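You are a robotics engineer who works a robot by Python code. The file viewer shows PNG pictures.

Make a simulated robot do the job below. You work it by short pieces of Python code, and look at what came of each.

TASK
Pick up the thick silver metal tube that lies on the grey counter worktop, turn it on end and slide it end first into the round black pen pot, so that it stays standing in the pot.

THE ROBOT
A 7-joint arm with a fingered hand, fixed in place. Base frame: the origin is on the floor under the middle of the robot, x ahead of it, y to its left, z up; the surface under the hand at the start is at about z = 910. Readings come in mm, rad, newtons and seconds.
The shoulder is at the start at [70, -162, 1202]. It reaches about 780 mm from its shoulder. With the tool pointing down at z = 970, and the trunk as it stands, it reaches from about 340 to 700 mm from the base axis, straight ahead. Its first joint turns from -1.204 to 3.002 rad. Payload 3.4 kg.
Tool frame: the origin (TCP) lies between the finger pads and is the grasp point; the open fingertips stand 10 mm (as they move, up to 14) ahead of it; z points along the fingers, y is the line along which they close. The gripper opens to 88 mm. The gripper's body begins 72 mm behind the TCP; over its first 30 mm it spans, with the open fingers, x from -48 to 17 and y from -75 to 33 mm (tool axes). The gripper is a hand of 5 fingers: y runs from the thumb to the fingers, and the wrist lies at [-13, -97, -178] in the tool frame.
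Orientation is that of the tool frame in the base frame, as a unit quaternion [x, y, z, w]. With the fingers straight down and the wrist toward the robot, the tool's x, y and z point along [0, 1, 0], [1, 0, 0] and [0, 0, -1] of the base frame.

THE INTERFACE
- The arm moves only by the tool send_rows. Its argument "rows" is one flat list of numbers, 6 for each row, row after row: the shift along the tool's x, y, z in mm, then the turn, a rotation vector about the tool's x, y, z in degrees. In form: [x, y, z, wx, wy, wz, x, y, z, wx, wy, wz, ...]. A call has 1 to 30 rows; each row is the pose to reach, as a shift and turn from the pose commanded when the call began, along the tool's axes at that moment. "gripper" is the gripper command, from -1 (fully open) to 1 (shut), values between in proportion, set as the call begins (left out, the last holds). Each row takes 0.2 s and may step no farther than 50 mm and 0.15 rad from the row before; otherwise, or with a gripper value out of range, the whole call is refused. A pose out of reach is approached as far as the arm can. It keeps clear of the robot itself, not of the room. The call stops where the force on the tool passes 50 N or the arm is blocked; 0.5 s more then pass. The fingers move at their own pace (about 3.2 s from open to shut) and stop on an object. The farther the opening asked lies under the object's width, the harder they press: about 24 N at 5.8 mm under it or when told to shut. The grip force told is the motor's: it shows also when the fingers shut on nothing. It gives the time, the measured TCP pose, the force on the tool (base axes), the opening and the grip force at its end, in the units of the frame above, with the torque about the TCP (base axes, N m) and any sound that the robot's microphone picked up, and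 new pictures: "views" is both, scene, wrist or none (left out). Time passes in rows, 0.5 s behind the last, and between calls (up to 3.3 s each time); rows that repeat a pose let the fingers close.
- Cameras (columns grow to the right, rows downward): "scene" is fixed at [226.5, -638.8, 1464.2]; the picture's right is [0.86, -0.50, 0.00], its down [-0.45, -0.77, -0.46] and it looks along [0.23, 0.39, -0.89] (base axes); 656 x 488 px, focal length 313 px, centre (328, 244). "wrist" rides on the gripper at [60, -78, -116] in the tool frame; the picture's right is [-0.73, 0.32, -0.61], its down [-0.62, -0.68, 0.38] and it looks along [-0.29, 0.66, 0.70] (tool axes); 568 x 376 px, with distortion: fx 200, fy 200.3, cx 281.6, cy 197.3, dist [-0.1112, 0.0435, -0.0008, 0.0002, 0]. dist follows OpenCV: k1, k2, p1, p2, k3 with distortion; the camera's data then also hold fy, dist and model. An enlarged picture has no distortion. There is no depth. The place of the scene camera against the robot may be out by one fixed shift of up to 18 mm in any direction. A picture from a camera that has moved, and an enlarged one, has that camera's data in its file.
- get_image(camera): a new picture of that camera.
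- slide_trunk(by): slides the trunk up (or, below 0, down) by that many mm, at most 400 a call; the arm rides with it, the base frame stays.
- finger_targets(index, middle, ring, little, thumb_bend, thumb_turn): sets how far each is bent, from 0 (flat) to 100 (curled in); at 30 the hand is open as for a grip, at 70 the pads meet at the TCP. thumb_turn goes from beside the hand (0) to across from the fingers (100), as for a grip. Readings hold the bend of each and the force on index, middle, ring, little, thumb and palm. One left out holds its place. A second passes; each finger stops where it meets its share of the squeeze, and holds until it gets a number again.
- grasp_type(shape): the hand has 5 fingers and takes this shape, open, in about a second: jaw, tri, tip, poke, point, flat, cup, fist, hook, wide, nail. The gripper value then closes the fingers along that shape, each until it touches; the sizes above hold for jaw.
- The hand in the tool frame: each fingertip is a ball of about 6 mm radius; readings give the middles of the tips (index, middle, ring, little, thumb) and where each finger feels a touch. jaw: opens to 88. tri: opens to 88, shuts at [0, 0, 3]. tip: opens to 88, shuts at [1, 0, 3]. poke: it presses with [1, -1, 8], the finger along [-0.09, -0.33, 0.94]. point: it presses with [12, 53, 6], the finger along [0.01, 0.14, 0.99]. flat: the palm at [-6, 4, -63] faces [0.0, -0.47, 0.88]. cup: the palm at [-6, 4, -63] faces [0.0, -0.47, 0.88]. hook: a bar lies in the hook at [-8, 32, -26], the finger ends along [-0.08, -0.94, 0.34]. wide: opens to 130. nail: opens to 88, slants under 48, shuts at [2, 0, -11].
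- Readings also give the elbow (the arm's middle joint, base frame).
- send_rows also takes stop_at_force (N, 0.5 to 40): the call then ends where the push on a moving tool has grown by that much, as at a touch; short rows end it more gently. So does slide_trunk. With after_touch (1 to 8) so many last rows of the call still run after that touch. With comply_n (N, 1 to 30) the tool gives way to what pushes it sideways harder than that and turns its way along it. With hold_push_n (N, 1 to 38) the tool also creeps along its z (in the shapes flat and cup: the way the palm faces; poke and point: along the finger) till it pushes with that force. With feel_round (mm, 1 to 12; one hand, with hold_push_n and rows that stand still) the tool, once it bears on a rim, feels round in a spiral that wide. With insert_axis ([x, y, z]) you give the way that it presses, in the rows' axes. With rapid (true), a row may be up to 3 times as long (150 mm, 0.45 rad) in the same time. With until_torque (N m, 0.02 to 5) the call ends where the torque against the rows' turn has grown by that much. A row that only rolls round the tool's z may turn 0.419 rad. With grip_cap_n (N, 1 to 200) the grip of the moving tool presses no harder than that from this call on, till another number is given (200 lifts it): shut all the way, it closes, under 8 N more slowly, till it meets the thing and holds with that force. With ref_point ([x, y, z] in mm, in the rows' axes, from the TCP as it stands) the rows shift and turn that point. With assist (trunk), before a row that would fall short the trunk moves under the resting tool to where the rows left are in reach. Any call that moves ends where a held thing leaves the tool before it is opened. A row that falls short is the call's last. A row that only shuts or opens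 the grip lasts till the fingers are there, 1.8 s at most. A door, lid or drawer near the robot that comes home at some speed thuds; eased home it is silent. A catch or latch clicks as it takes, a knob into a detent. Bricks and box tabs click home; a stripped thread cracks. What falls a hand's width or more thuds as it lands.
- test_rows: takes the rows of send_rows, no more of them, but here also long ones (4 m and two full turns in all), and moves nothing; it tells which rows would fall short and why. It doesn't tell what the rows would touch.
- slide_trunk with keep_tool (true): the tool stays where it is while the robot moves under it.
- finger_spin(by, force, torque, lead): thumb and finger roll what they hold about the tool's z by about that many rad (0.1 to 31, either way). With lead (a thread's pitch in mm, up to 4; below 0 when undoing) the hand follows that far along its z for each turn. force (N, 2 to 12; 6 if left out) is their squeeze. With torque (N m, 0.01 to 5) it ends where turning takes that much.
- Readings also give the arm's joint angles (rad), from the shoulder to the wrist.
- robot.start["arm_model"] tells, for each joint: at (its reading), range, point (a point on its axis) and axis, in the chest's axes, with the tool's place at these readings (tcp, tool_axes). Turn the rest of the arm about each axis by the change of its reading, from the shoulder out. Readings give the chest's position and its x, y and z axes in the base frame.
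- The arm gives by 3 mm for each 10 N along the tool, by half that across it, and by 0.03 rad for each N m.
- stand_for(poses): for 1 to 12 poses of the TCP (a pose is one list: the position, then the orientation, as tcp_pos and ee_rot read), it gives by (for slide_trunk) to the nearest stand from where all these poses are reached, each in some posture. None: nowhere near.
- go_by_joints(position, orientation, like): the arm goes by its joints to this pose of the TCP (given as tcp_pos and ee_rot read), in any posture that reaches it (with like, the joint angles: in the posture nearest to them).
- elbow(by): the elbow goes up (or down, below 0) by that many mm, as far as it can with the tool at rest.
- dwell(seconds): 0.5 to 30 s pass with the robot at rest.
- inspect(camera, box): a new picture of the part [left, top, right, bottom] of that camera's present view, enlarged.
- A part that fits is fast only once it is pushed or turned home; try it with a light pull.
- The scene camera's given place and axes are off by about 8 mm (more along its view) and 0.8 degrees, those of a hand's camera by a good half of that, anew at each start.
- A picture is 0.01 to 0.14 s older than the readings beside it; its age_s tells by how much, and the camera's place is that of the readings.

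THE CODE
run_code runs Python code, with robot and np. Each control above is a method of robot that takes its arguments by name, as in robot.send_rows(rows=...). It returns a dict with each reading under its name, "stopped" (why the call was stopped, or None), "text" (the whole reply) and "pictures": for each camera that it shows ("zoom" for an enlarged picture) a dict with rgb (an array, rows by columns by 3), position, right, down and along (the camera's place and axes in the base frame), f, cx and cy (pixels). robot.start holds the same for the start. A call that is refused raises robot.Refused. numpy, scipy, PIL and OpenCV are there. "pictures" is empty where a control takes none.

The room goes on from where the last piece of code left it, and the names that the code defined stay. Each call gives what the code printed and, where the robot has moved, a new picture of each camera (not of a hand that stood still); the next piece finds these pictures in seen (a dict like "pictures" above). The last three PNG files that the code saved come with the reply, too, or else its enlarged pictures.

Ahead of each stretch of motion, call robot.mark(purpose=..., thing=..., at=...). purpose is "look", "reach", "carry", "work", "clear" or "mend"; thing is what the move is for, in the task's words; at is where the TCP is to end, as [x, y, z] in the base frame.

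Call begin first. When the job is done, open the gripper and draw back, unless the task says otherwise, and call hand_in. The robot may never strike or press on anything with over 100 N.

Request:
begin()

```text
The code runs in /workdir/runs/start0.
t: 0.0
tcp_pos: [264.1, -372.8, 1155.2]
ee_rot: [0.707, 0.708, 0.002, -0.001]
contact_force: [-0.7, 0.2, 0.0]
ft_torque: [-0.01, 0.0, 0.0]
finger_gap: 87.4
gripper_force: 0.1
shape: jaw
bend: [30.0, 30.0, 30.0, 30.0, 30.0, 97.0]
finger forces: [0.1, 0.1, 0.0, 0.0, 0.0, 0.1]
fingertips: [[4.4, 49.8, 1.9], [-9.4, 49.6, 3.6], [-22.9, 50.0, -0.4], [-36.3, 48.4, -15.4], [-0.1, -50.7, 1.3]]
joint angles: [1.176, 2.258, -0.819, 2.354, 1.906, -1.063, 0.251]
elbow: [-87.9, -413.6, 1290.3]
trunk travel left (down, up): [-688.0, 252.0]
chest position: [-1.0, -3.3, 1201.4]
chest axes: [[1.0, 0.0002, 0.0008], [-0.0002, 1.0, 0.0023], [-0.0008, -0.0023, 1.0]]
at 0 s; pictures: scene, wrist
```

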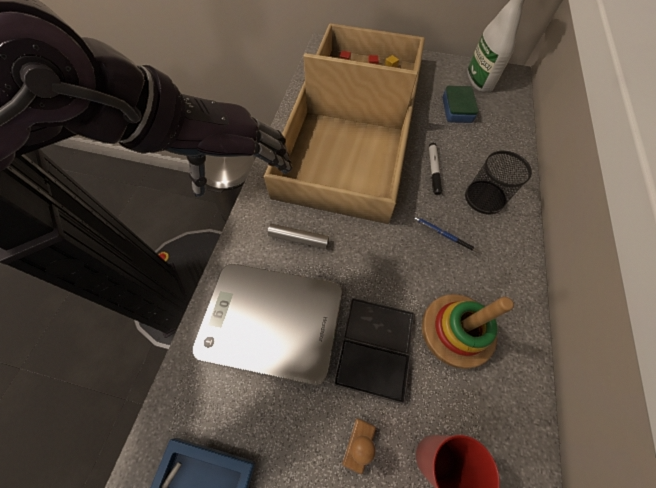

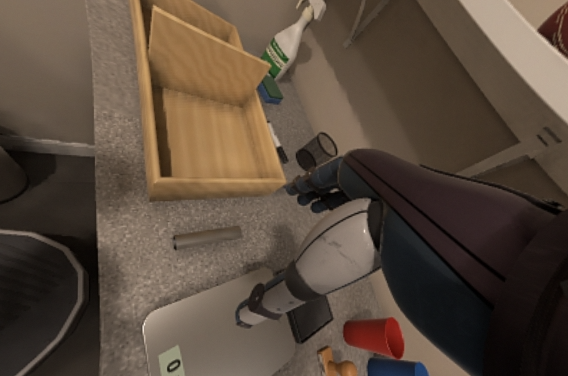

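```python
s=robot.start
for k,v in s.items():
    if k not in('pictures','text'): print(k,v)
for c,p in s['pictures'].items():
    print(c,{k:v for k,v in p.items() if k!='rgb'})
z1=robot.inspect(camera='scene',box=[250,200,350,275])
z2=robot.inspect(camera='scene',box=[440,135,560,225])
z3=robot.inspect(camera='wrist',box=[155,205,260,275])
for z in(z1,z2,z3):
    print(z['text']);print({k:(v if k!='rgb' else v.shape) for k,v in z['pictures']['zoom'].items()})
```

```text
stopped None
t 0.0
tcp_pos [264.1, -372.8, 1155.2]
ee_rot [0.707, 0.708, 0.002, -0.001]
contact_force [-0.7, 0.2, 0.0]
ft_torque [-0.01, 0.0, 0.0]
finger_gap 87.4
gripper_force 0.1
shape jaw
bend [30.0, 30.0, 30.0, 30.0, 30.0, 97.0]
finger forces [0.1, 0.1, 0.0, 0.0, 0.0, 0.1]
fingertips [[4.4, 49.8, 1.9], [-9.4, 49.6, 3.6], [-22.9, 50.0, -0.4], [-36.3, 48.4, -15.4], [-0.1, -50.7, 1.3]]
joint angles [1.176, 2.258, -0.819, 2.354, 1.906, -1.063, 0.251]
elbow [-87.9, -413.6, 1290.3]
trunk travel left (down, up) [-688.0, 252.0]
chest position [-1.0, -3.3, 1201.4]
chest axes [[1.0, 0.0002, 0.0008], [-0.0002, 1.0, 0.0023], [-0.0008, -0.0023, 1.0]]
arm_model {'at': [1.17565, 2.25828, -0.81786, 2.3548, 1.9066, -1.06238, 0.25098], 'range': [[-1.15192, 2.96706], [-0.40143, 2.56563], [-2.56563, 2.56563], [0.03491, 2.51327], [-2.86234, 2.86234], [-1.41372, 1.41372], [-3.00197, 3.00197]], 'point': [[70.9, -92.4, 0.2], [70.9, -158.9, 0.3], [16.6, -230.5, 23.2], [-87.6, -410.7, 88.3], [-2.7, -417.4, 111.6], [169.2, -378.6, 132.8], [202.3, -378.8, 88.9]], 'axis': [[0.0, -1.0, 0.0023], [-0.3857, -0.0021, -0.9226], [-0.5855, -0.7723, 0.2465], [-0.2061, 0.4359, 0.8761], [0.9686, 0.2181, 0.1194], [0.1992, -0.968, 0.1524], [0.6015, -0.002, -0.7989]], 'slides': [False, False, False, False, False, False, False], 'tcp': [266.0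, -366.5, -45.1], 'tool_axes': [[-0.0008, 1.0, -0.0032], [1.0, 0.0008, -0.0005], [-0.0004, -0.0032, -1.0]]}
scene {'position': array([ 226.5, -638.8, 1464.2]), 'right': array([ 0.8645, -0.5027,  0.    ]), 'down': array([-0.4476, -0.7698, -0.455 ]), 'along': array([ 0.2287,  0.3933, -0.8905]), 'f': 313.3, 'cx': 328.0, 'cy': 244.0, 'age_s': 0.102}
wrist {'position': array([ 185.7, -312.7, 1271.8]), 'right': array([ 0.3239, -0.7254,  0.6073]), 'down': array([-0.6796, -0.625 , -0.3841]), 'along': array([ 0.6582, -0.2883, -0.6955]), 'f': 200.0, 'cx': 281.6, 'cy': 197.3, 'fy': 200.3, 'dist': array([-0.1112,  0.0435, -0.0008,  0.0002,  0.    ]), 'model': 'radial', 'age_s': 0.09}
6.51 times; it has an f, cx and cy of its own
{'position': array([ 226.5, -638.8, 1464.2]), 'right': array([ 0.8645, -0.5027,  0.    ]), 'down': array([-0.4476, -0.7698, -0.455 ]), 'along': array([ 0.2287,  0.3933, -0.8905]), 'f': 2038.8, 'cx': 510.2, 'cy': 286.3, 'age_s': 0.102, 'rgb': (488, 656, 3)}
5.42 times; it has an f, cx and cy of its own
{'position': array([ 226.5, -638.8, 1464.2]), 'right': array([ 0.8645, -0.5027,  0.    ]), 'down': array([-0.4476, -0.7698, -0.455 ]), 'along': array([ 0.2287,  0.3933, -0.8905]), 'f': 1699.0, 'cx': -604.6, 'cy': 591.0, 'age_s': 0.102, 'rgb': (488, 656, 3)}
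5.07 times; it has an f, cx and cy of its own
{'position': array([ 185.7, -312.7, 1271.8]), 'right': array([ 0.3239, -0.7254,  0.6073]), 'down': array([-0.6796, -0.625 , -0.3841]), 'along': array([ 0.6582, -0.2883, -0.6955]), 'f': 1013.1, 'cx': 677.4, 'cy': -39.1, 'age_s': 0.09, 'rgb': (377, 568, 3)}
at 0 s; pictures: 002_zoom.png, 003_zoom.png, 004_zoom.png
```

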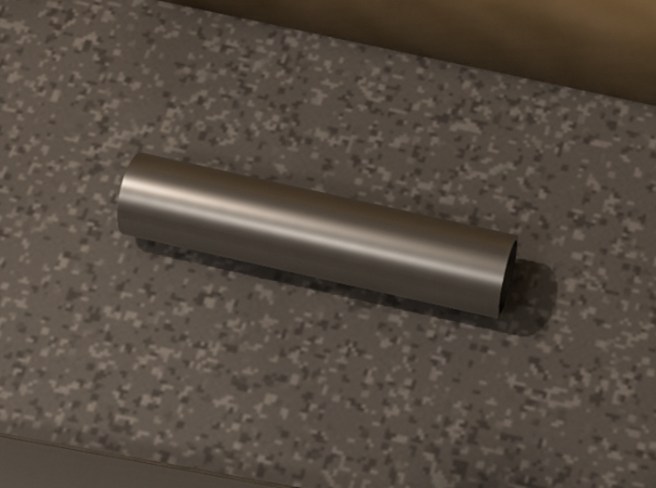

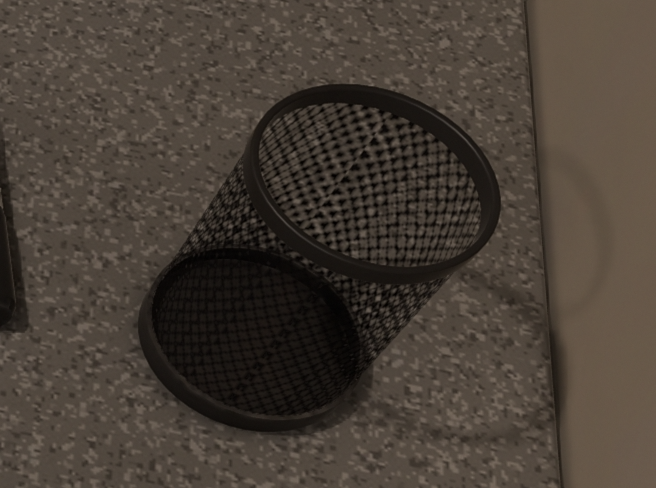

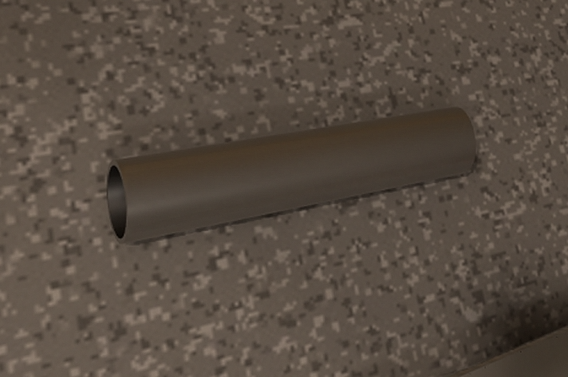

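```python
import cv2
from scipy.spatial.transform import Rotation as R
from scipy.optimize import least_squares
from PIL import Image
def ray(p,u,v):
    if 'dist' in p and p.get('dist') is not None:
        K=np.array([[p['f'],0,p['cx']],[0,p.get('fy',p['f']),p['cy']],[0,0,1]])
        x,y=cv2.undistortPoints(np.array([[[u,v]]],float),K,np.array(p['dist']))[0,0]
    else:
        x=(u-p['cx'])/p['f'];y=(v-p['cy'])/p.get('fy',p['f'])
    d=x*np.array(p['right'])+y*np.array(p['down'])+np.array(p['along'])
    return np.array(p['position'],float),d/np.linalg.norm(d)
def onz(p,u,v,z):
    o,d=ray(p,u,v);return o+d*(z-o[2])/d[2]
def proj(p,X):
    X=np.atleast_2d(X)-np.array(p['position'])
    c=np.stack([X@p['right'],X@p['down'],X@p['along']],1)
    x=c[:,0]/c[:,2];y=c[:,1]/c[:,2]
    if p.get('dist') is not None:
        k1,k2,p1,p2,k3=p['dist'];r=x*x+y*y;g=1+k1*r+k2*r*r+k3*r**3
        x,y=x*g+2*p1*x*y+p2*(r+2*x*x),y*g+p1*(r+2*y*y)+2*p2*x*y
    return np.stack([p['cx']+p['f']*x,p['cy']+p.get('fy',p['f'])*y],1)
def tri(*obs):
    A=np.zeros((3,3));b=np.zeros(3);rs=[ray(*o) for o in obs]
    for o,d in rs:
        M=np.eye(3)-np.outer(d,d);A+=M;b+=M@o
    X=np.linalg.solve(A,b)
    return X,[np.linalg.norm(np.cross(X-o,d)) for o,d in rs]
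np.set_printoptions(precision=3,suppress=True)
Z1=z1['pictures']['zoom'];Z2=z2['pictures']['zoom'];Z3=z3['pictures']['zoom']
S0=s['pictures']['scene'];W0=s['pictures']['wrist']
print(tri((Z1,129,192),(Z3,116.5,201)))
print(tri((Z1,508,277),(Z3,466,140)))
for z in(915,920,925):
    print(z,onz(Z1,129,192,z),onz(Z1,508,277,z),onz(Z3,116.5,201,z),onz(Z3,466,140,z))
z4=robot.inspect(camera='wrist',box=[280,120,355,180]);Z4=z4['pictures']['zoom']
z5=robot.inspect(camera='scene',box=[180,120,440,330]);Z5=z5['pictures']['zoom']
z6=robot.inspect(camera='wrist',box=[280,0,568,220]);Z6=z6['pictures']['zoom']
```

```text
(array([ 279.647, -323.052,  939.304]), [np.float64(0.17028713443441812), np.float64(0.1702871344344378)])
(array([ 361.503, -404.734,  940.272]), [np.float64(0.5398725446237206), np.float64(0.5398725446235013)])
915 [ 281.938 -308.507  915.   ] [ 368.562 -393.167  915.   ] [ 286.697 -323.761  915.   ] [ 374.284 -411.878  915.   ]
920 [ 281.433 -311.514  920.   ] [ 367.268 -395.403  920.   ] [ 285.282 -323.606  920.   ] [ 371.642 -410.488  920.   ]
925 [ 280.928 -314.521  925.   ] [ 365.975 -397.639  925.   ] [ 283.866 -323.451  925.   ] [ 368.999 -409.098  925.   ]
at 0 s; pictures: 005_zoom.png, 006_zoom.png, 007_zoom.png
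```

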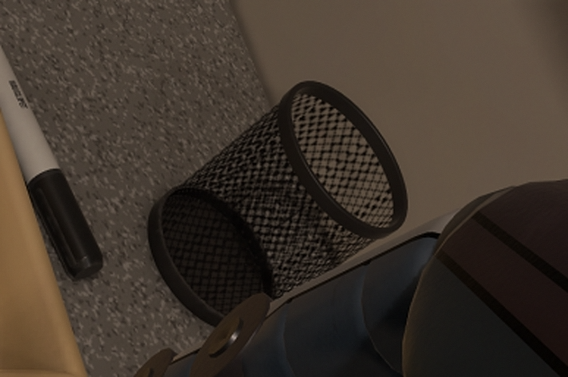

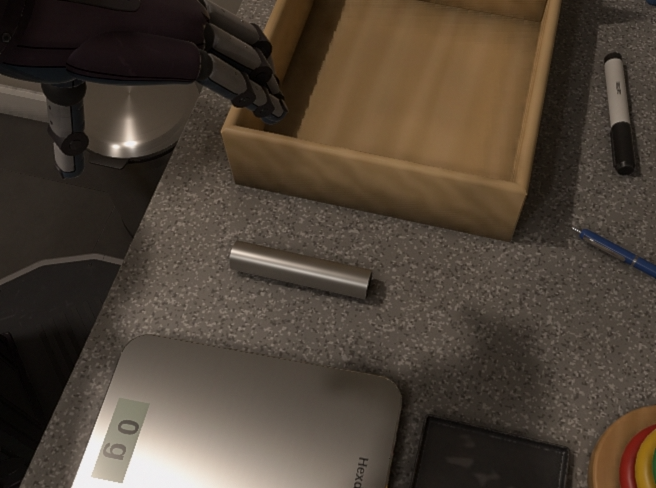

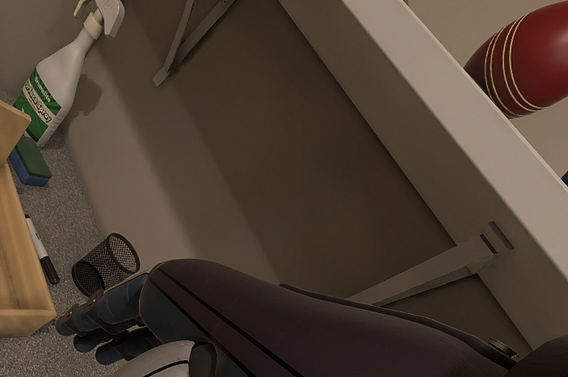

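```python
def toolT(r):
    return R.from_quat(r['ee_rot']).as_matrix(),np.array(r['tcp_pos'],float)
def tips(r):
    Rm,p=toolT(r);return np.array(r['fingertips'])@Rm.T+p
def draw(p,pts,name,rad=None,lines=None):
    im=np.ascontiguousarray(p['rgb']).copy()
    im=np.clip(255*(im/255.)**0.7,0,255).astype(np.uint8)
    if pts is not None:
      for X,uv in zip(np.atleast_2d(pts),proj(p,pts)):
        d=(X-p['position'])@p['along']
        cv2.circle(im,tuple(int(round(a)) for a in uv),2 if rad is None else int(rad*p['f']/d),(0,255,0),1)
    for L in lines or []:
        cv2.polylines(im,[np.round(proj(p,L)).astype(np.int32)],False,(255,60,60),1)
    Image.fromarray(im).save(name)
T=tips(s);print(T)
Z7=robot.inspect(camera='scene',box=[175,110,305,210])['pictures']['zoom']
Z8=robot.inspect(camera='wrist',box=[170,160,440,340])['pictures']['zoom']
draw(Z7,T,'a.png',6);draw(Z8,T,'b.png',6)
```

```text
[[ 313.896 -368.322 1153.389]
 [ 313.718 -382.115 1151.63 ]
 [ 314.132 -395.631 1155.574]
 [ 312.53  -409.097 1170.515]
 [ 213.402 -372.966 1153.828]]
at 0 s; pictures: a.png, b.png
```

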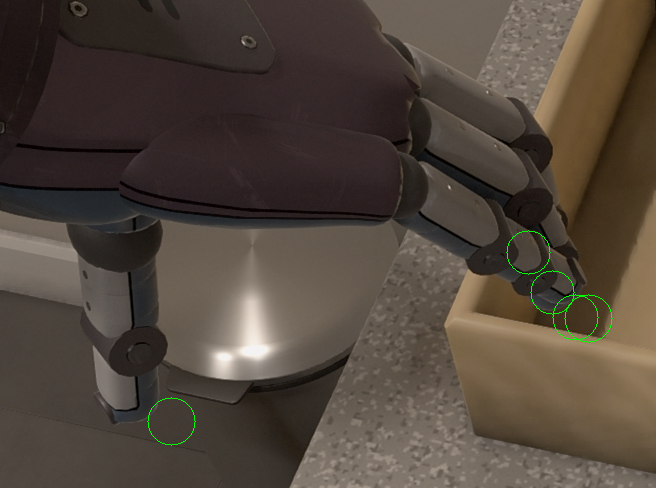

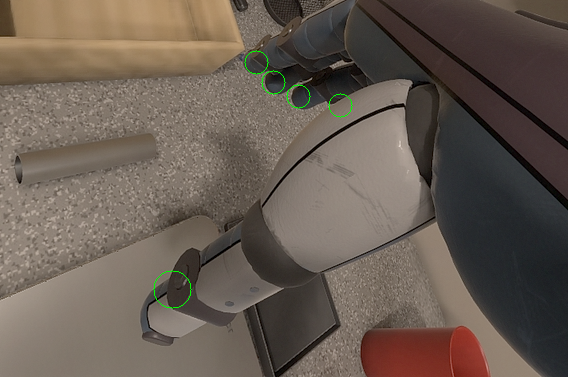

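```python
def zoom(cam,box):
    return robot.inspect(camera=cam,box=[int(b) for b in box])['pictures']['zoom']
def rect(p,x0,x1,y0,y1,z,res):
    xs=np.arange(x0,x1,res);ys=np.arange(y1,y0,-res)
    X,Y=np.meshgrid(xs,ys);P=np.stack([X.ravel(),Y.ravel(),np.full(X.size,z)],1)
    uv=proj(p,P).astype(np.float32)
    return cv2.remap(np.ascontiguousarray(p['rgb']),uv[:,0].reshape(X.shape),uv[:,1].reshape(X.shape),cv2.INTER_LINEAR)
SZ=[]
for x in range(130,560,105):
    for y in range(40,420,78):
        SZ.append(zoom('scene',[x,y,x+120,y+90]))
WZ0=[]
for x in range(85,330,85):
    for y in range(20,330,55):
        WZ0.append(zoom('wrist',[x,y,x+100,y+66]))
def mosaic(L,*a):
    out=None
    for p in L:
        r=rect(p,*a);m=cv2.erode((r.sum(2)>0).astype(np.uint8),np.ones((3,3)))>0
        if out is None: out=np.zeros_like(r)
        out[m]=r[m]
    return out
A=(150,850,-700,-100,910,0.5)
MS=mosaic(SZ,*A);MW=mosaic(WZ0,*A)
g=lambda im:np.clip(255*(im/255.)**0.7,0,255).astype(np.uint8)
Image.fromarray(g(MS)).save('ms.png');Image.fromarray(g(MW)).save('mw.png')
```

```text
Traceback (most recent call last):
  File "code4", line 12, in <module>
    SZ.append(zoom('scene',[x,y,x+120,y+90]))
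              ~~~~^^^^^^^^^^^^^^^^^^^^^^^^^^
  File "code4", line 3, in zoom
    return robot.inspect(camera=cam,box=[int(b) for b in box])['pictures']['zoom']
           ~~~~~~~~~~~~~^^^^^^^^^^^^^^^^^^^^^^^^^^^^^^^^^^^^^^
Refused: 670 is not a number from 0 to 656
at 0 s; pictures: 027_zoom.png, 028_zoom.png, 029_zoom.png
```

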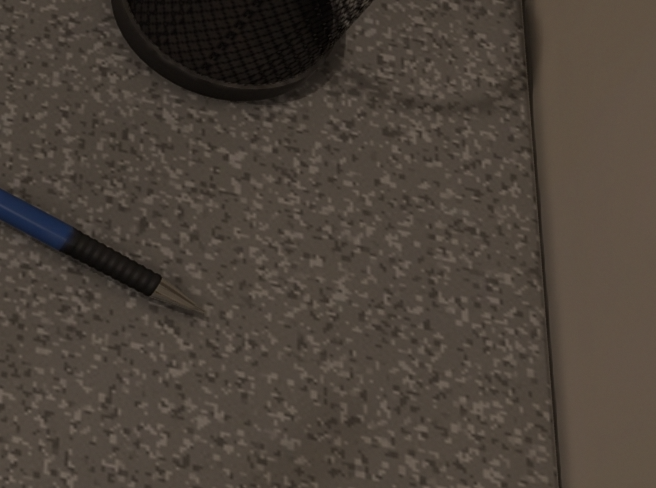

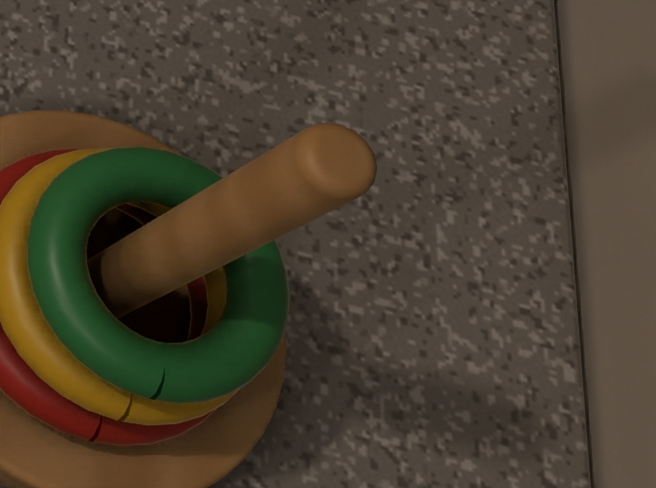

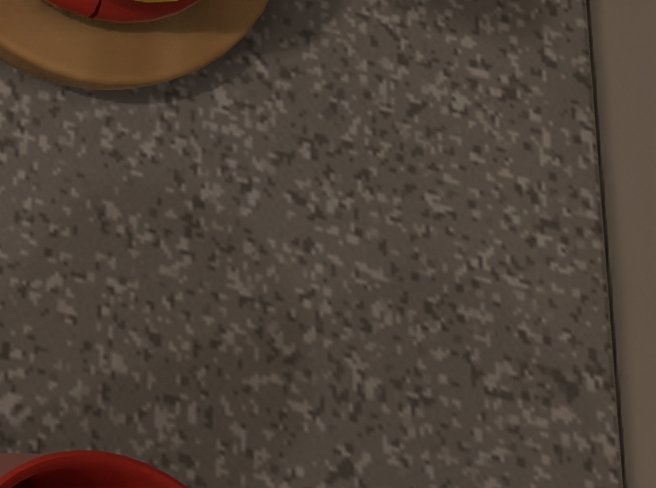

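```python
WZ0=[]
for x in range(85,330,85):
    for y in range(20,310,55):
        WZ0.append(zoom('wrist',[x,y,x+100,y+66]))
def mosaic(L,*a):
    out=None
    for p in L:
        r=rect(p,*a);m=cv2.erode((r.sum(2)>0).astype(np.uint8),np.ones((5,5)))>0
        if out is None: out=np.zeros_like(r)
        out[m]=r[m]
    return out
A=(150,850,-700,-100,910,0.5)
MS=mosaic(SZ,*A);MW=mosaic(WZ0,*A)
g=lambda im:np.clip(255*(im/255.)**0.7,0,255).astype(np.uint8)
Image.fromarray(g(MS)).save('ms.png');Image.fromarray(g(MW)).save('mw.png')
```

```text
at 0 s; pictures: ms.png, mw.png
```

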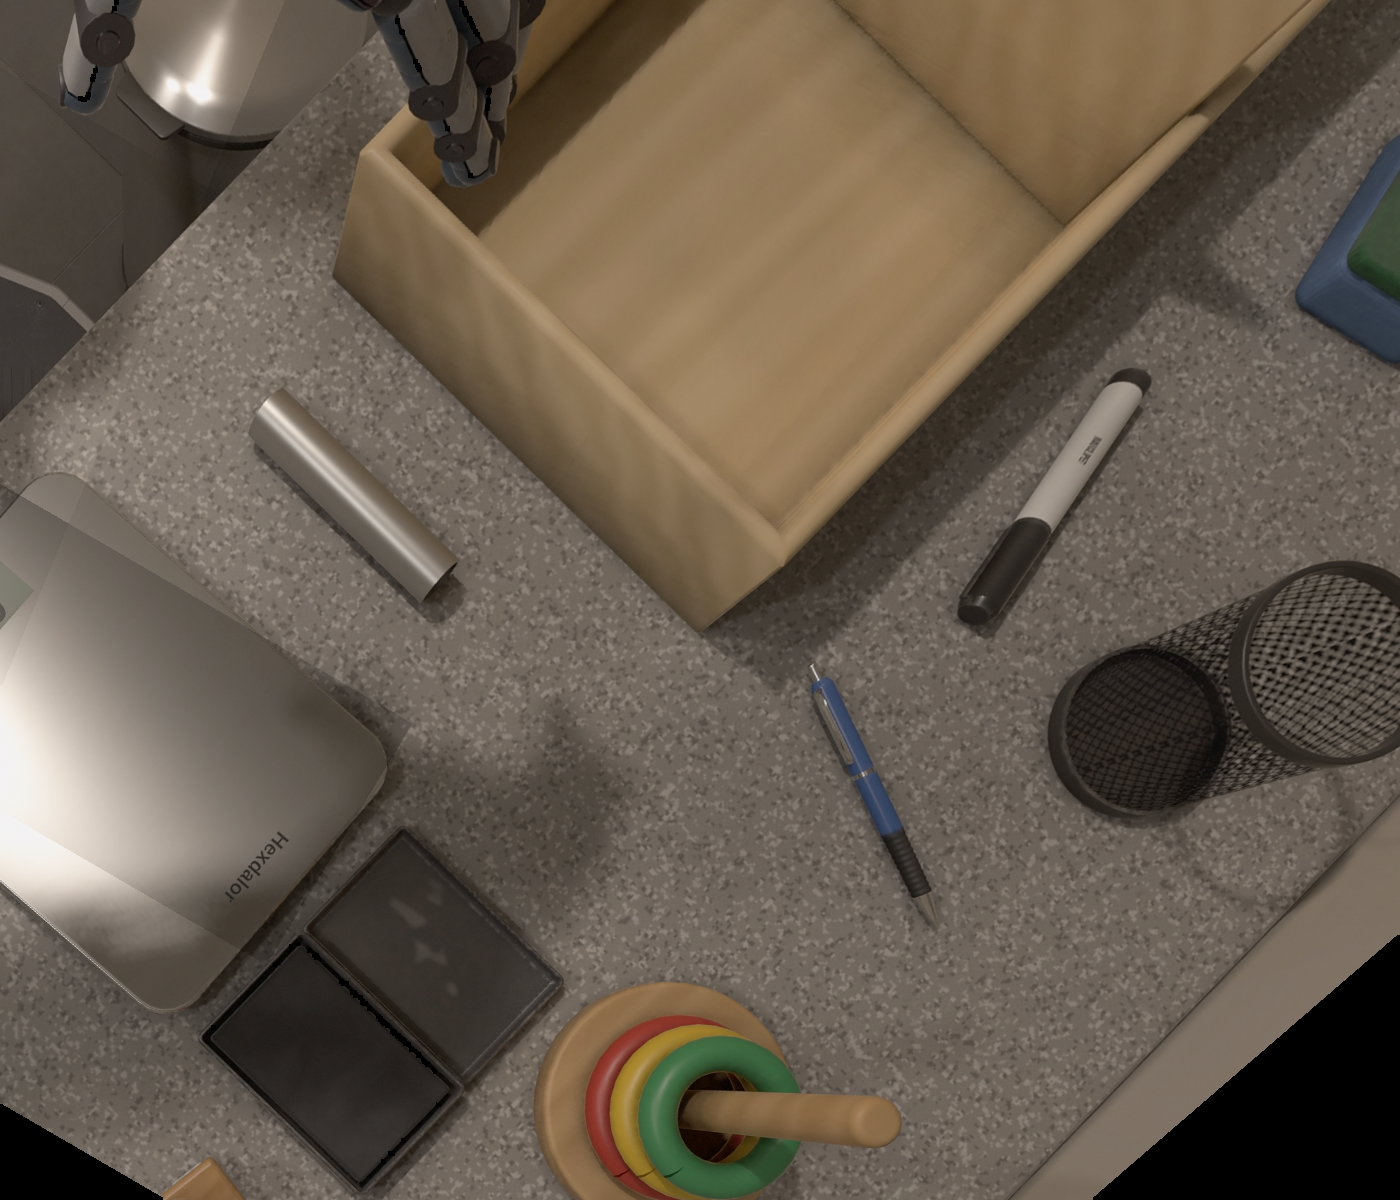

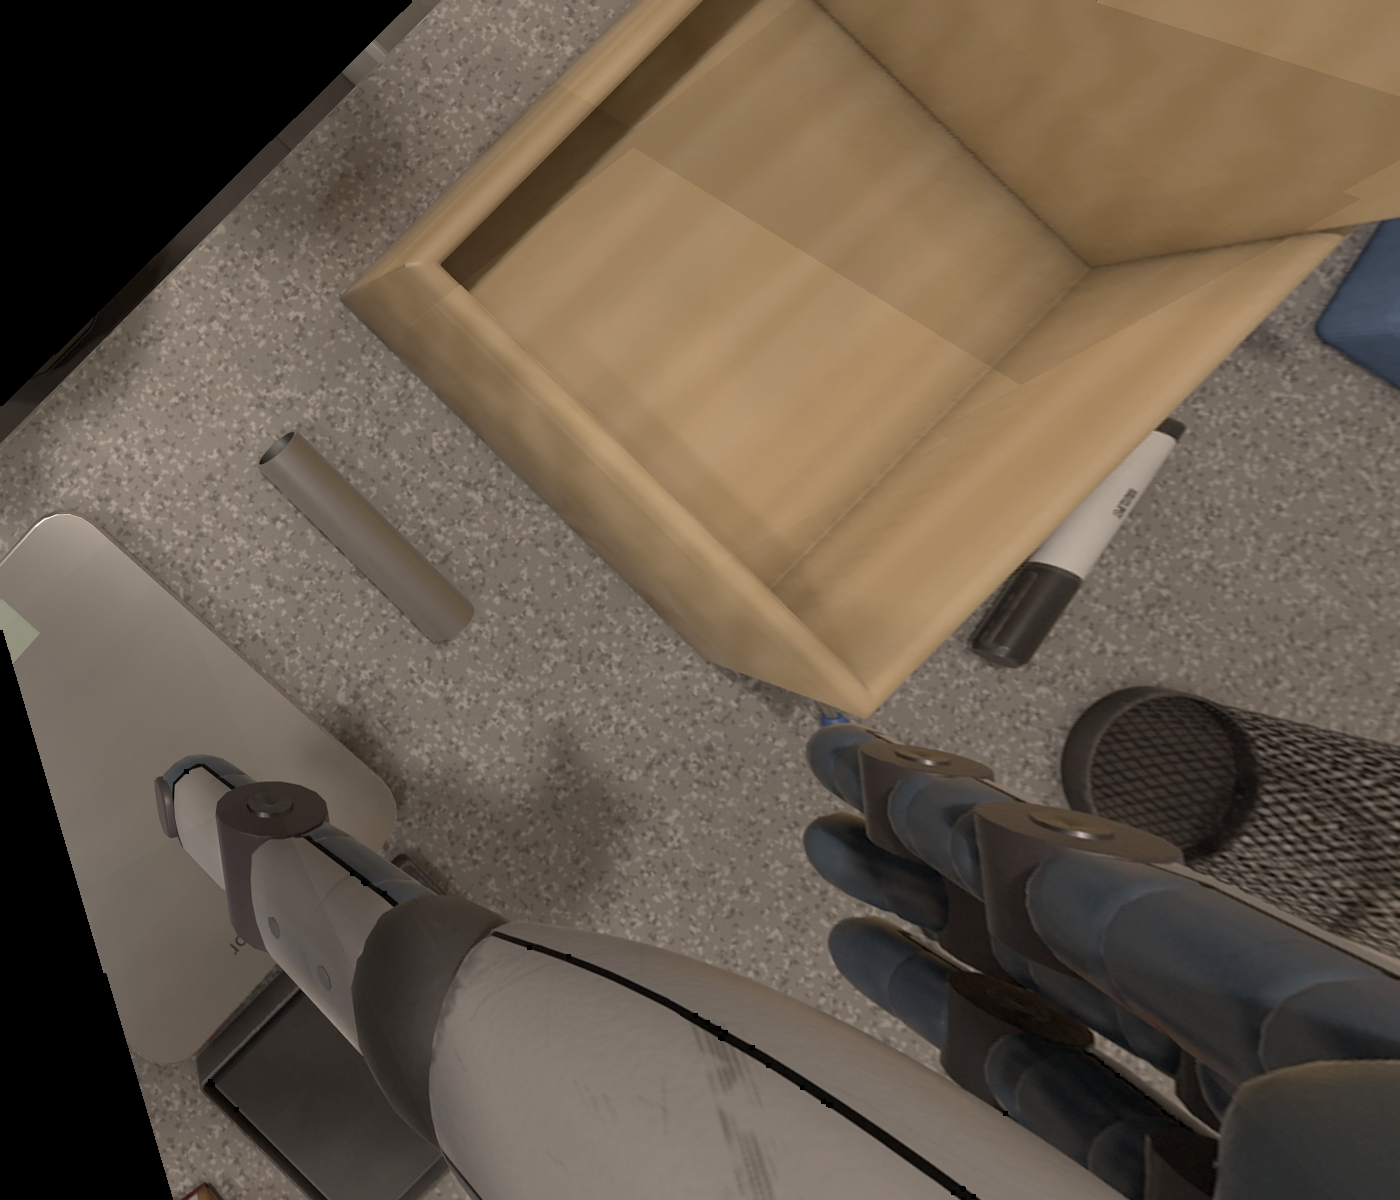

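```python
def hp(im):
    gr=cv2.cvtColor(im,cv2.COLOR_RGB2GRAY).astype(np.float32)
    b=cv2.GaussianBlur(gr,(0,0),6)
    return (cv2.GaussianBlur(gr,(0,0),1.0)-b)/(b+5)
def match(M1,M2,A,h=22,sr=60,step=30,thr=0.72):
    a=hp(M1);b=hp(M2);out=[]
    H,Wd=a.shape
    for y in range(h,H-h,step):
        for x in range(h,Wd-h,step):
            if (M1[y-h:y+h,x-h:x+h].sum(2)==0).any(): continue
            t=a[y-h:y+h,x-h:x+h]
            if np.median(np.abs(t))<0.035: continue
            y0=max(0,y-h-sr);x0=max(0,x-h-sr)
            r=cv2.matchTemplate(b[y0:y+h+sr,x0:x+h+sr],t,cv2.TM_CCOEFF_NORMED)
            _,mx,_,(i,j)=cv2.minMaxLoc(r)
            if mx<thr or i in(0,r.shape[1]-1) or j in (0,r.shape[0]-1): continue
            r2=r.copy();cv2.circle(r2,(i,j),6,0,-1)
            if r2.max()>mx*0.62: continue
            di=0.5*(r[j,i-1]-r[j,i+1])/(r[j,i-1]-2*mx+r[j,i+1]);dj=0.5*(r[j-1,i]-r[j+1,i])/(r[j-1,i]-2*mx+r[j+1,i])
            X2=x0+i+di+h;Y2=y0+j+dj+h
            out.append([A[0]+x*A[5],A[3]-y*A[5],A[0]+X2*A[5],A[3]-Y2*A[5],mx])
    return np.array(out)
m0=match(MS,MW,A);print(len(m0),m0[:,:2].min(0),m0[:,:2].max(0))
print(np.c_[m0[::10,:2],m0[::10,2:4]-m0[::10,:2],m0[::10,4]])
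views={'S':dict(pos=S0['position'],Rt=np.eye(3),k=0),'W0':dict(pos=W0['position'],Rt=toolT(s)[0],k=1)}
pairs=[('S','W0',m0)]
def corr(x,name):
    v=views[name];k=v['k']
    dp=v['Rt']@x[6*k:6*k+3];dr=v['Rt']@x[6*k+3:6*k+6]
    if k==1:
        i=list(views).index(name)-1
        dp=dp+x[13+6*i:16+6*i];dr=dr+x[16+6*i:19+6*i]
    return dp,R.from_rotvec(np.radians(dr)).as_matrix()
def plane(x,name,xy):
    dp,Rr=corr(x,name);o=views[name]['pos']
    d=(np.c_[xy,np.full(len(xy),910.)]-o)@Rr.T;o=o+dp
    return (o+d*((x[12]-o[2])/d[:,2])[:,None])[:,:2]
def fix(p,name,x=None):
    dp,Rr=corr(XS if x is None else x,name);q=dict(p);q['position']=p['position']+dp
    for k in('right','down','along'): q[k]=Rr@p[k]
    return q
pobs=[]
def res(x):
    r=[x[0:3]/10,x[3:6]/0.6,x[6:9]/3.5,x[9:12]/0.35,[(x[12]-910)/4]]
    e=x[13:].reshape(-1,6);r+=[(e[:,:3]/0.5).ravel(),(e[:,3:]/0.1).ravel()]
    for a,b,m in pairs:
        r.append(((plane(x,a,m[:,:2])-plane(x,b,m[:,2:4]))/0.4).ravel())
    for name,p,X,uv,sg in pobs:
        r.append((proj(fix(p,name,x),X)[0]-uv)/sg)
    return np.concatenate(r)
def solve():
    global XS
    x0=np.zeros(13+6*(len(views)-1));x0[12]=910
    o=least_squares(res,x0,loss='soft_l1',f_scale=3);XS=o.x
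    sd=np.sqrt(np.diag(np.linalg.inv(o.jac.T@o.jac)))
    print('scene',XS[:6],'\nwrist',XS[6:12],'z',XS[12],'\nsd',sd[:13],'\nposes',XS[13:].reshape(-1,6))
    for a,b,m in pairs: print(a,b,len(m),np.median(np.abs(plane(XS,a,m[:,:2])-plane(XS,b,m[:,2:4])),0))
solve()
print(tri((fix(Z1,'S'),129,192),(fix(Z3,'W0'),116.5,201)))
print(tri((fix(Z1,'S'),508,277),(fix(Z3,'W0'),466,140)))
draw(fix(Z7,'S'),T,'a.png',6);draw(fix(Z8,'W0'),T,'b.png',6)
```

```text
159 [ 161. -621.] [ 821. -141.]
[[ 341.    -141.       4.562  -12.475    0.762]
 [ 251.    -246.       3.703  -10.261    0.954]
 [ 326.    -276.       3.147  -10.687    0.965]
 [ 806.    -291.       9.888  -16.264    0.948]
 [ 791.    -321.       9.484  -16.338    0.963]
 [ 401.    -351.       2.623  -11.133    0.979]
 [ 701.    -366.       7.358  -15.475    0.775]
 [ 701.    -381.       7.221  -15.54     0.963]
 [ 356.    -411.       1.633  -10.499    0.874]
 [ 701.    -411.       7.122  -15.83     0.961]
 [ 626.    -426.       5.176  -14.938    0.966]
 [ 446.    -441.       2.24   -12.11     0.964]
 [ 461.    -456.       2.306  -12.396    0.97 ]
 [ 476.    -471.       2.405  -12.778    0.972]
 [ 476.    -501.       2.2    -13.113    0.964]
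 [ 161.    -546.       1.999   -7.001    0.878]]
scene [ -34.033  286.92  -178.524   -0.422   -0.16    -0.574] 
wrist [-3.932  2.842  6.53   0.447  0.109 -0.22 ] z 1226.3478183531572 
sd [ 3.871 12.308  8.138  0.359  0.308  0.352  3.862  3.62   4.47   0.243
  0.282  0.319 13.649] 
poses [[ 0.056 -0.075 -0.114  0.009  0.034  0.018]]
S W0 159 [0.016 0.018]
(array([ 198.812, -317.716, 1227.841]), [np.float64(0.027005657497268305), np.float64(0.02700565749731144)])
(array([ 207.768, -326.764, 1228.134]), [np.float64(0.04066345550552757), np.float64(0.04066345550570265)])
at 0 s; pictures: a.png, b.png
```

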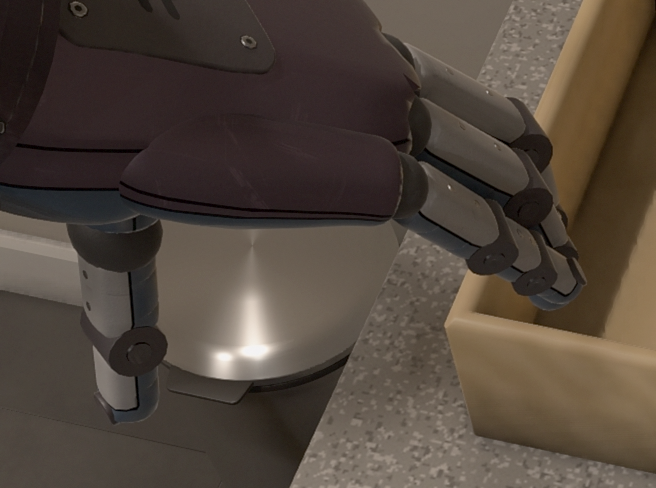

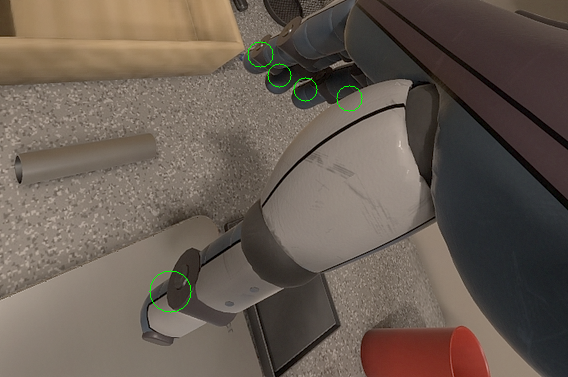

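```python
def unplane(x,name,xy):
    dp,Rr=corr(x,name);o=views[name]['pos']
    d=(np.c_[xy,np.full(len(xy),x[12])]-o-dp)@Rr
    return (o+d*((910-o[2])/d[:,2])[:,None])[:,:2]
rob=lambda e:e/(1+(e/2)**2)**0.25
def perr(x,a,b,m): return unplane(x,b,plane(x,a,m[:,:2]))-m[:,2:4]
def res(x):
    r=[x[0:3]/10,x[3:6]/0.6,x[6:9]/3.5,x[9:12]/0.35,[(x[12]-910)/4]]
    e=x[13:].reshape(-1,6);r+=[(e[:,:3]/0.5).ravel(),(e[:,3:]/0.1).ravel()]
    for a,b,m in pairs: r.append(rob(perr(x,a,b,m)/0.4).ravel())
    for name,p,X,uv,sg in pobs:
        r.append((proj(fix(p,name,x),X)[0]-uv)/sg)
    return np.concatenate(r)
def solve():
    global XS
    x0=np.zeros(13+6*(len(views)-1));x0[12]=910
    o=least_squares(res,x0);XS=o.x
    sd=np.sqrt(np.diag(np.linalg.inv(o.jac.T@o.jac)))
    print('scene',XS[:6],'\nwrist',XS[6:12],'z',XS[12],'\nsd',sd[:13],'\nposes',XS[13:].reshape(-1,6))
    for a,b,m in pairs: print(a,b,len(m),np.median(np.abs(perr(XS,a,b,m)),0))
solve()
print(tri((fix(Z1,'S'),129,192),(fix(Z3,'W0'),116.5,201)))
print(tri((fix(Z1,'S'),508,277),(fix(Z3,'W0'),466,140)))
Z9=zoom('wrist',[260,165,340,220]);Z10=zoom('wrist',[215,275,305,335])
draw(fix(Z7,'S'),T,'a.png',6);draw(fix(Z9,'W0'),T,'b.png',6);draw(fix(Z10,'W0'),T,'c.png',6)
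```

```text
scene [-4.814 -1.554 -2.98  -0.212 -0.214 -0.569] 
wrist [ 0.192  0.591 -0.44   0.479  0.417 -0.226] z 909.9022123085676 
sd [3.719 4.894 4.778 0.071 0.057 0.308 3.334 3.31  3.034 0.106 0.11  0.3
 3.768] 
poses [[0.012 0.004 0.009 0.034 0.039 0.019]]
S W0 159 [0.068 0.053]
(array([ 281.289, -320.193,  923.816]), [np.float64(0.26445851405242676), np.float64(0.2644585140524711)])
(array([ 364.649, -404.551,  926.52 ]), [np.float64(0.39769411710172947), np.float64(0.397694117101754)])
at 0 s; pictures: a.png, b.png, c.png
```

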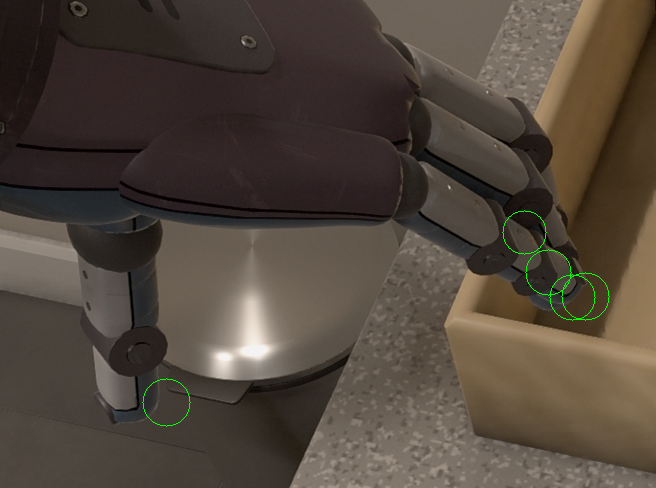

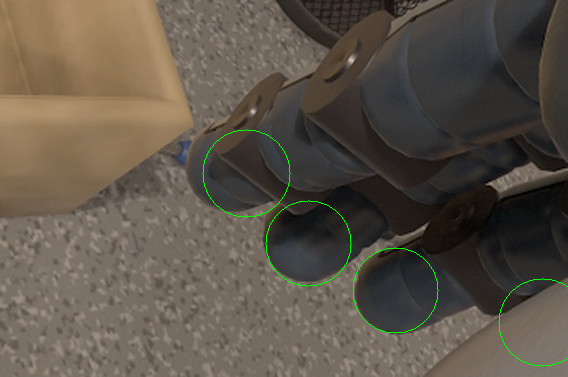

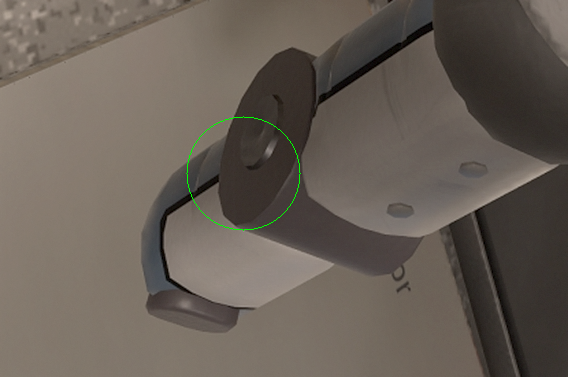

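```python
Rm0,p0=toolT(s)
X,e=tri((fix(Z7,'S'),132,398),(fix(Z10,'W0'),205,255));print('thumb vis',Rm0.T@(X-p0),e)
X,e=tri((fix(Z7,'S'),105,408),(fix(Z10,'W0'),192,313));print('thumb nail',Rm0.T@(X-p0),e)
def circ(c,r,n=(0,0,1),N=180):
    n=np.array(n,float);n/=np.linalg.norm(n);a=np.cross(n,[0.3,0.5,0.81]);a/=np.linalg.norm(a);b=np.cross(n,a)
    t=np.linspace(0,2*np.pi,N);return np.array(c)+r*(np.outer(np.cos(t),a)+np.outer(np.sin(t),b))
def linedist(p,uv,c,u):
    o,d=ray(p,*uv);n=np.cross(d,u);return abs((c-o)@n)/np.linalg.norm(n)
def cdist(p,uv,c,r,n):
    q=proj(p,circ(c,r,n,1440));return np.min(np.linalg.norm(q-uv,axis=1))*((c-p['position'])@p['along'])/p['f']
tube_sil=[('S',Z1,(141,153)),('S',Z1,(515,235)),('S',Z1,(121,232)),('S',Z1,(498,318)),('W0',Z3,(118,159)),('W0',Z3,(456,106)),('W0',Z3,(124,244)),('W0',Z3,(466,174))]
tube_e0=[('S',Z1,(118,212)),('S',Z1,(123,178)),('W0',Z3,(105,195)),('W0',Z3,(128.5,207))]
tube_e1=[('S',Z1,(505,262)),('S',Z1,(500,295)),('W0',Z3,(476,143))]
def fittube():
    def f(y):
        r=y[4];a=np.array([y[0],y[1],XS[12]+r]);b=np.array([y[2],y[3],XS[12]+r]);u=(b-a)/np.linalg.norm(b-a)
        return [linedist(fix(p,n),uv,a,u)-r for n,p,uv in tube_sil]+[cdist(fix(p,n),uv,a,r,u) for n,p,uv in tube_e0]+[cdist(fix(p,n),uv,b,r,u) for n,p,uv in tube_e1]
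    o=least_squares(f,[281.3,-320,365,-404.5,12],diff_step=None,x_scale=1);y=o.x
    print('tube',y,'L',np.hypot(*(y[2:4]-y[:2])),'dir',np.degrees(np.arctan2(y[3]-y[1],y[2]-y[0])),o.fun);return y
TB=fittube()
rim=[('S',Z2,uv) for uv in [(343,84),(499,200),(290,96),(420,103),(470,143),(256,130)]]+[('W0',Z4,uv) for uv in [(311,80),(408,203),(360,110),(391,155)]]
bot=[('S',Z2,uv) for uv in [(139,325),(270,431),(165,383),(210,418),(325,418)]]+[('W0',Z4,uv) for uv in [(148,228),(160,272),(190,310)]]
def fitpot():
    def f(y):
        return [np.hypot(*(onz(fix(p,n),*uv,y[2])[:2]-y[:2]))-y[3] for n,p,uv in rim]+[np.hypot(*(onz(fix(p,n),*uv,XS[12])[:2]-y[:2]))-y[4] for n,p,uv in bot]
    o=least_squares(f,[718,-470,1000,43,42]);print('pot',o.x,o.fun);return o.x
PT=fitpot()
draw(fix(Z2,'S'),None,'a.png',lines=[circ([*PT[:2],PT[2]],PT[3]),circ([*PT[:2],XS[12]],PT[4]),circ([*PT[:2],PT[2]],PT[3]-4)])
def trim(a,b):
    uvs=proj(S0,[150+a[0]/2,-100-a[1]/2,910])[0];uvw=proj(W0,[150+b[0]/2,-100-b[1]/2,910])[0]
    return tri((fix(S0,'S'),*uvs),(fix(W0,'W0'),*uvw))
print('box',trim((362,152),(405,266)),trim((782,566),(870,712)),trim((333,273),(341,298)),trim((703,630),(708,660)))
print('scale',trim((58,473),(65,514)))
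print('wall',plane(XS,'S',np.array([[150+1010/2,-100-1198/2],[150+1398/2,-100-800/2]])))
Z11=zoom('wrist',[400,0,568,200]);Z12=zoom('scene',[440,0,656,488])
Image.fromarray(g(Z11['rgb'])).save('b.png');Image.fromarray(g(Z12['rgb'])).save('c.png')
```

```text
thumb vis [  2.125 -58.24   -2.011] [np.float64(1.0779836171512667), np.float64(1.0779836171511177)]
thumb nail [  1.641 -63.911  -3.36 ] [np.float64(0.15598657781320163), np.float64(0.15598657781318542)]
tube [ 281.805 -320.397  365.193 -402.966   12.751] L 117.35038878008088 dir -44.7169568870382 [-0.322 -0.103 -0.486 -0.233  0.041  0.232  0.229  0.372  0.402  0.004
  0.657  0.288  0.406  0.217  0.213]
pot [ 712.033 -477.087 1008.728   41.4     40.503] [ 0.195 -0.464 -0.033 -0.378 -1.648  0.039  1.174  1.172  0.764 -0.823
  0.563 -0.033 -0.534  0.183  1.007 -0.063 -0.42  -0.703]
box (array([ 316.535, -246.12 ,  984.23 ]), [np.float64(0.6220553907579411), np.float64(0.6220553907579799)]) (array([ 499.069, -422.676,  981.749]), [np.float64(1.1792587643866344), np.float64(1.179258764386661)]) (array([ 316.525, -245.933,  912.644]), [np.float64(0.019790046327276954), np.float64(0.019790046327256505)]) (array([ 497.804, -423.728,  912.178]), [np.float64(0.6319880769140039), np.float64(0.6319880769141354)])
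scale (array([ 180.647, -351.892,  928.254]), [np.float64(0.3080788399614382), np.float64(0.30807883996140456)])
wall [[ 650.815 -706.743]
 [ 846.407 -510.053]]
at 0 s; pictures: a.png, b.png, c.png
```

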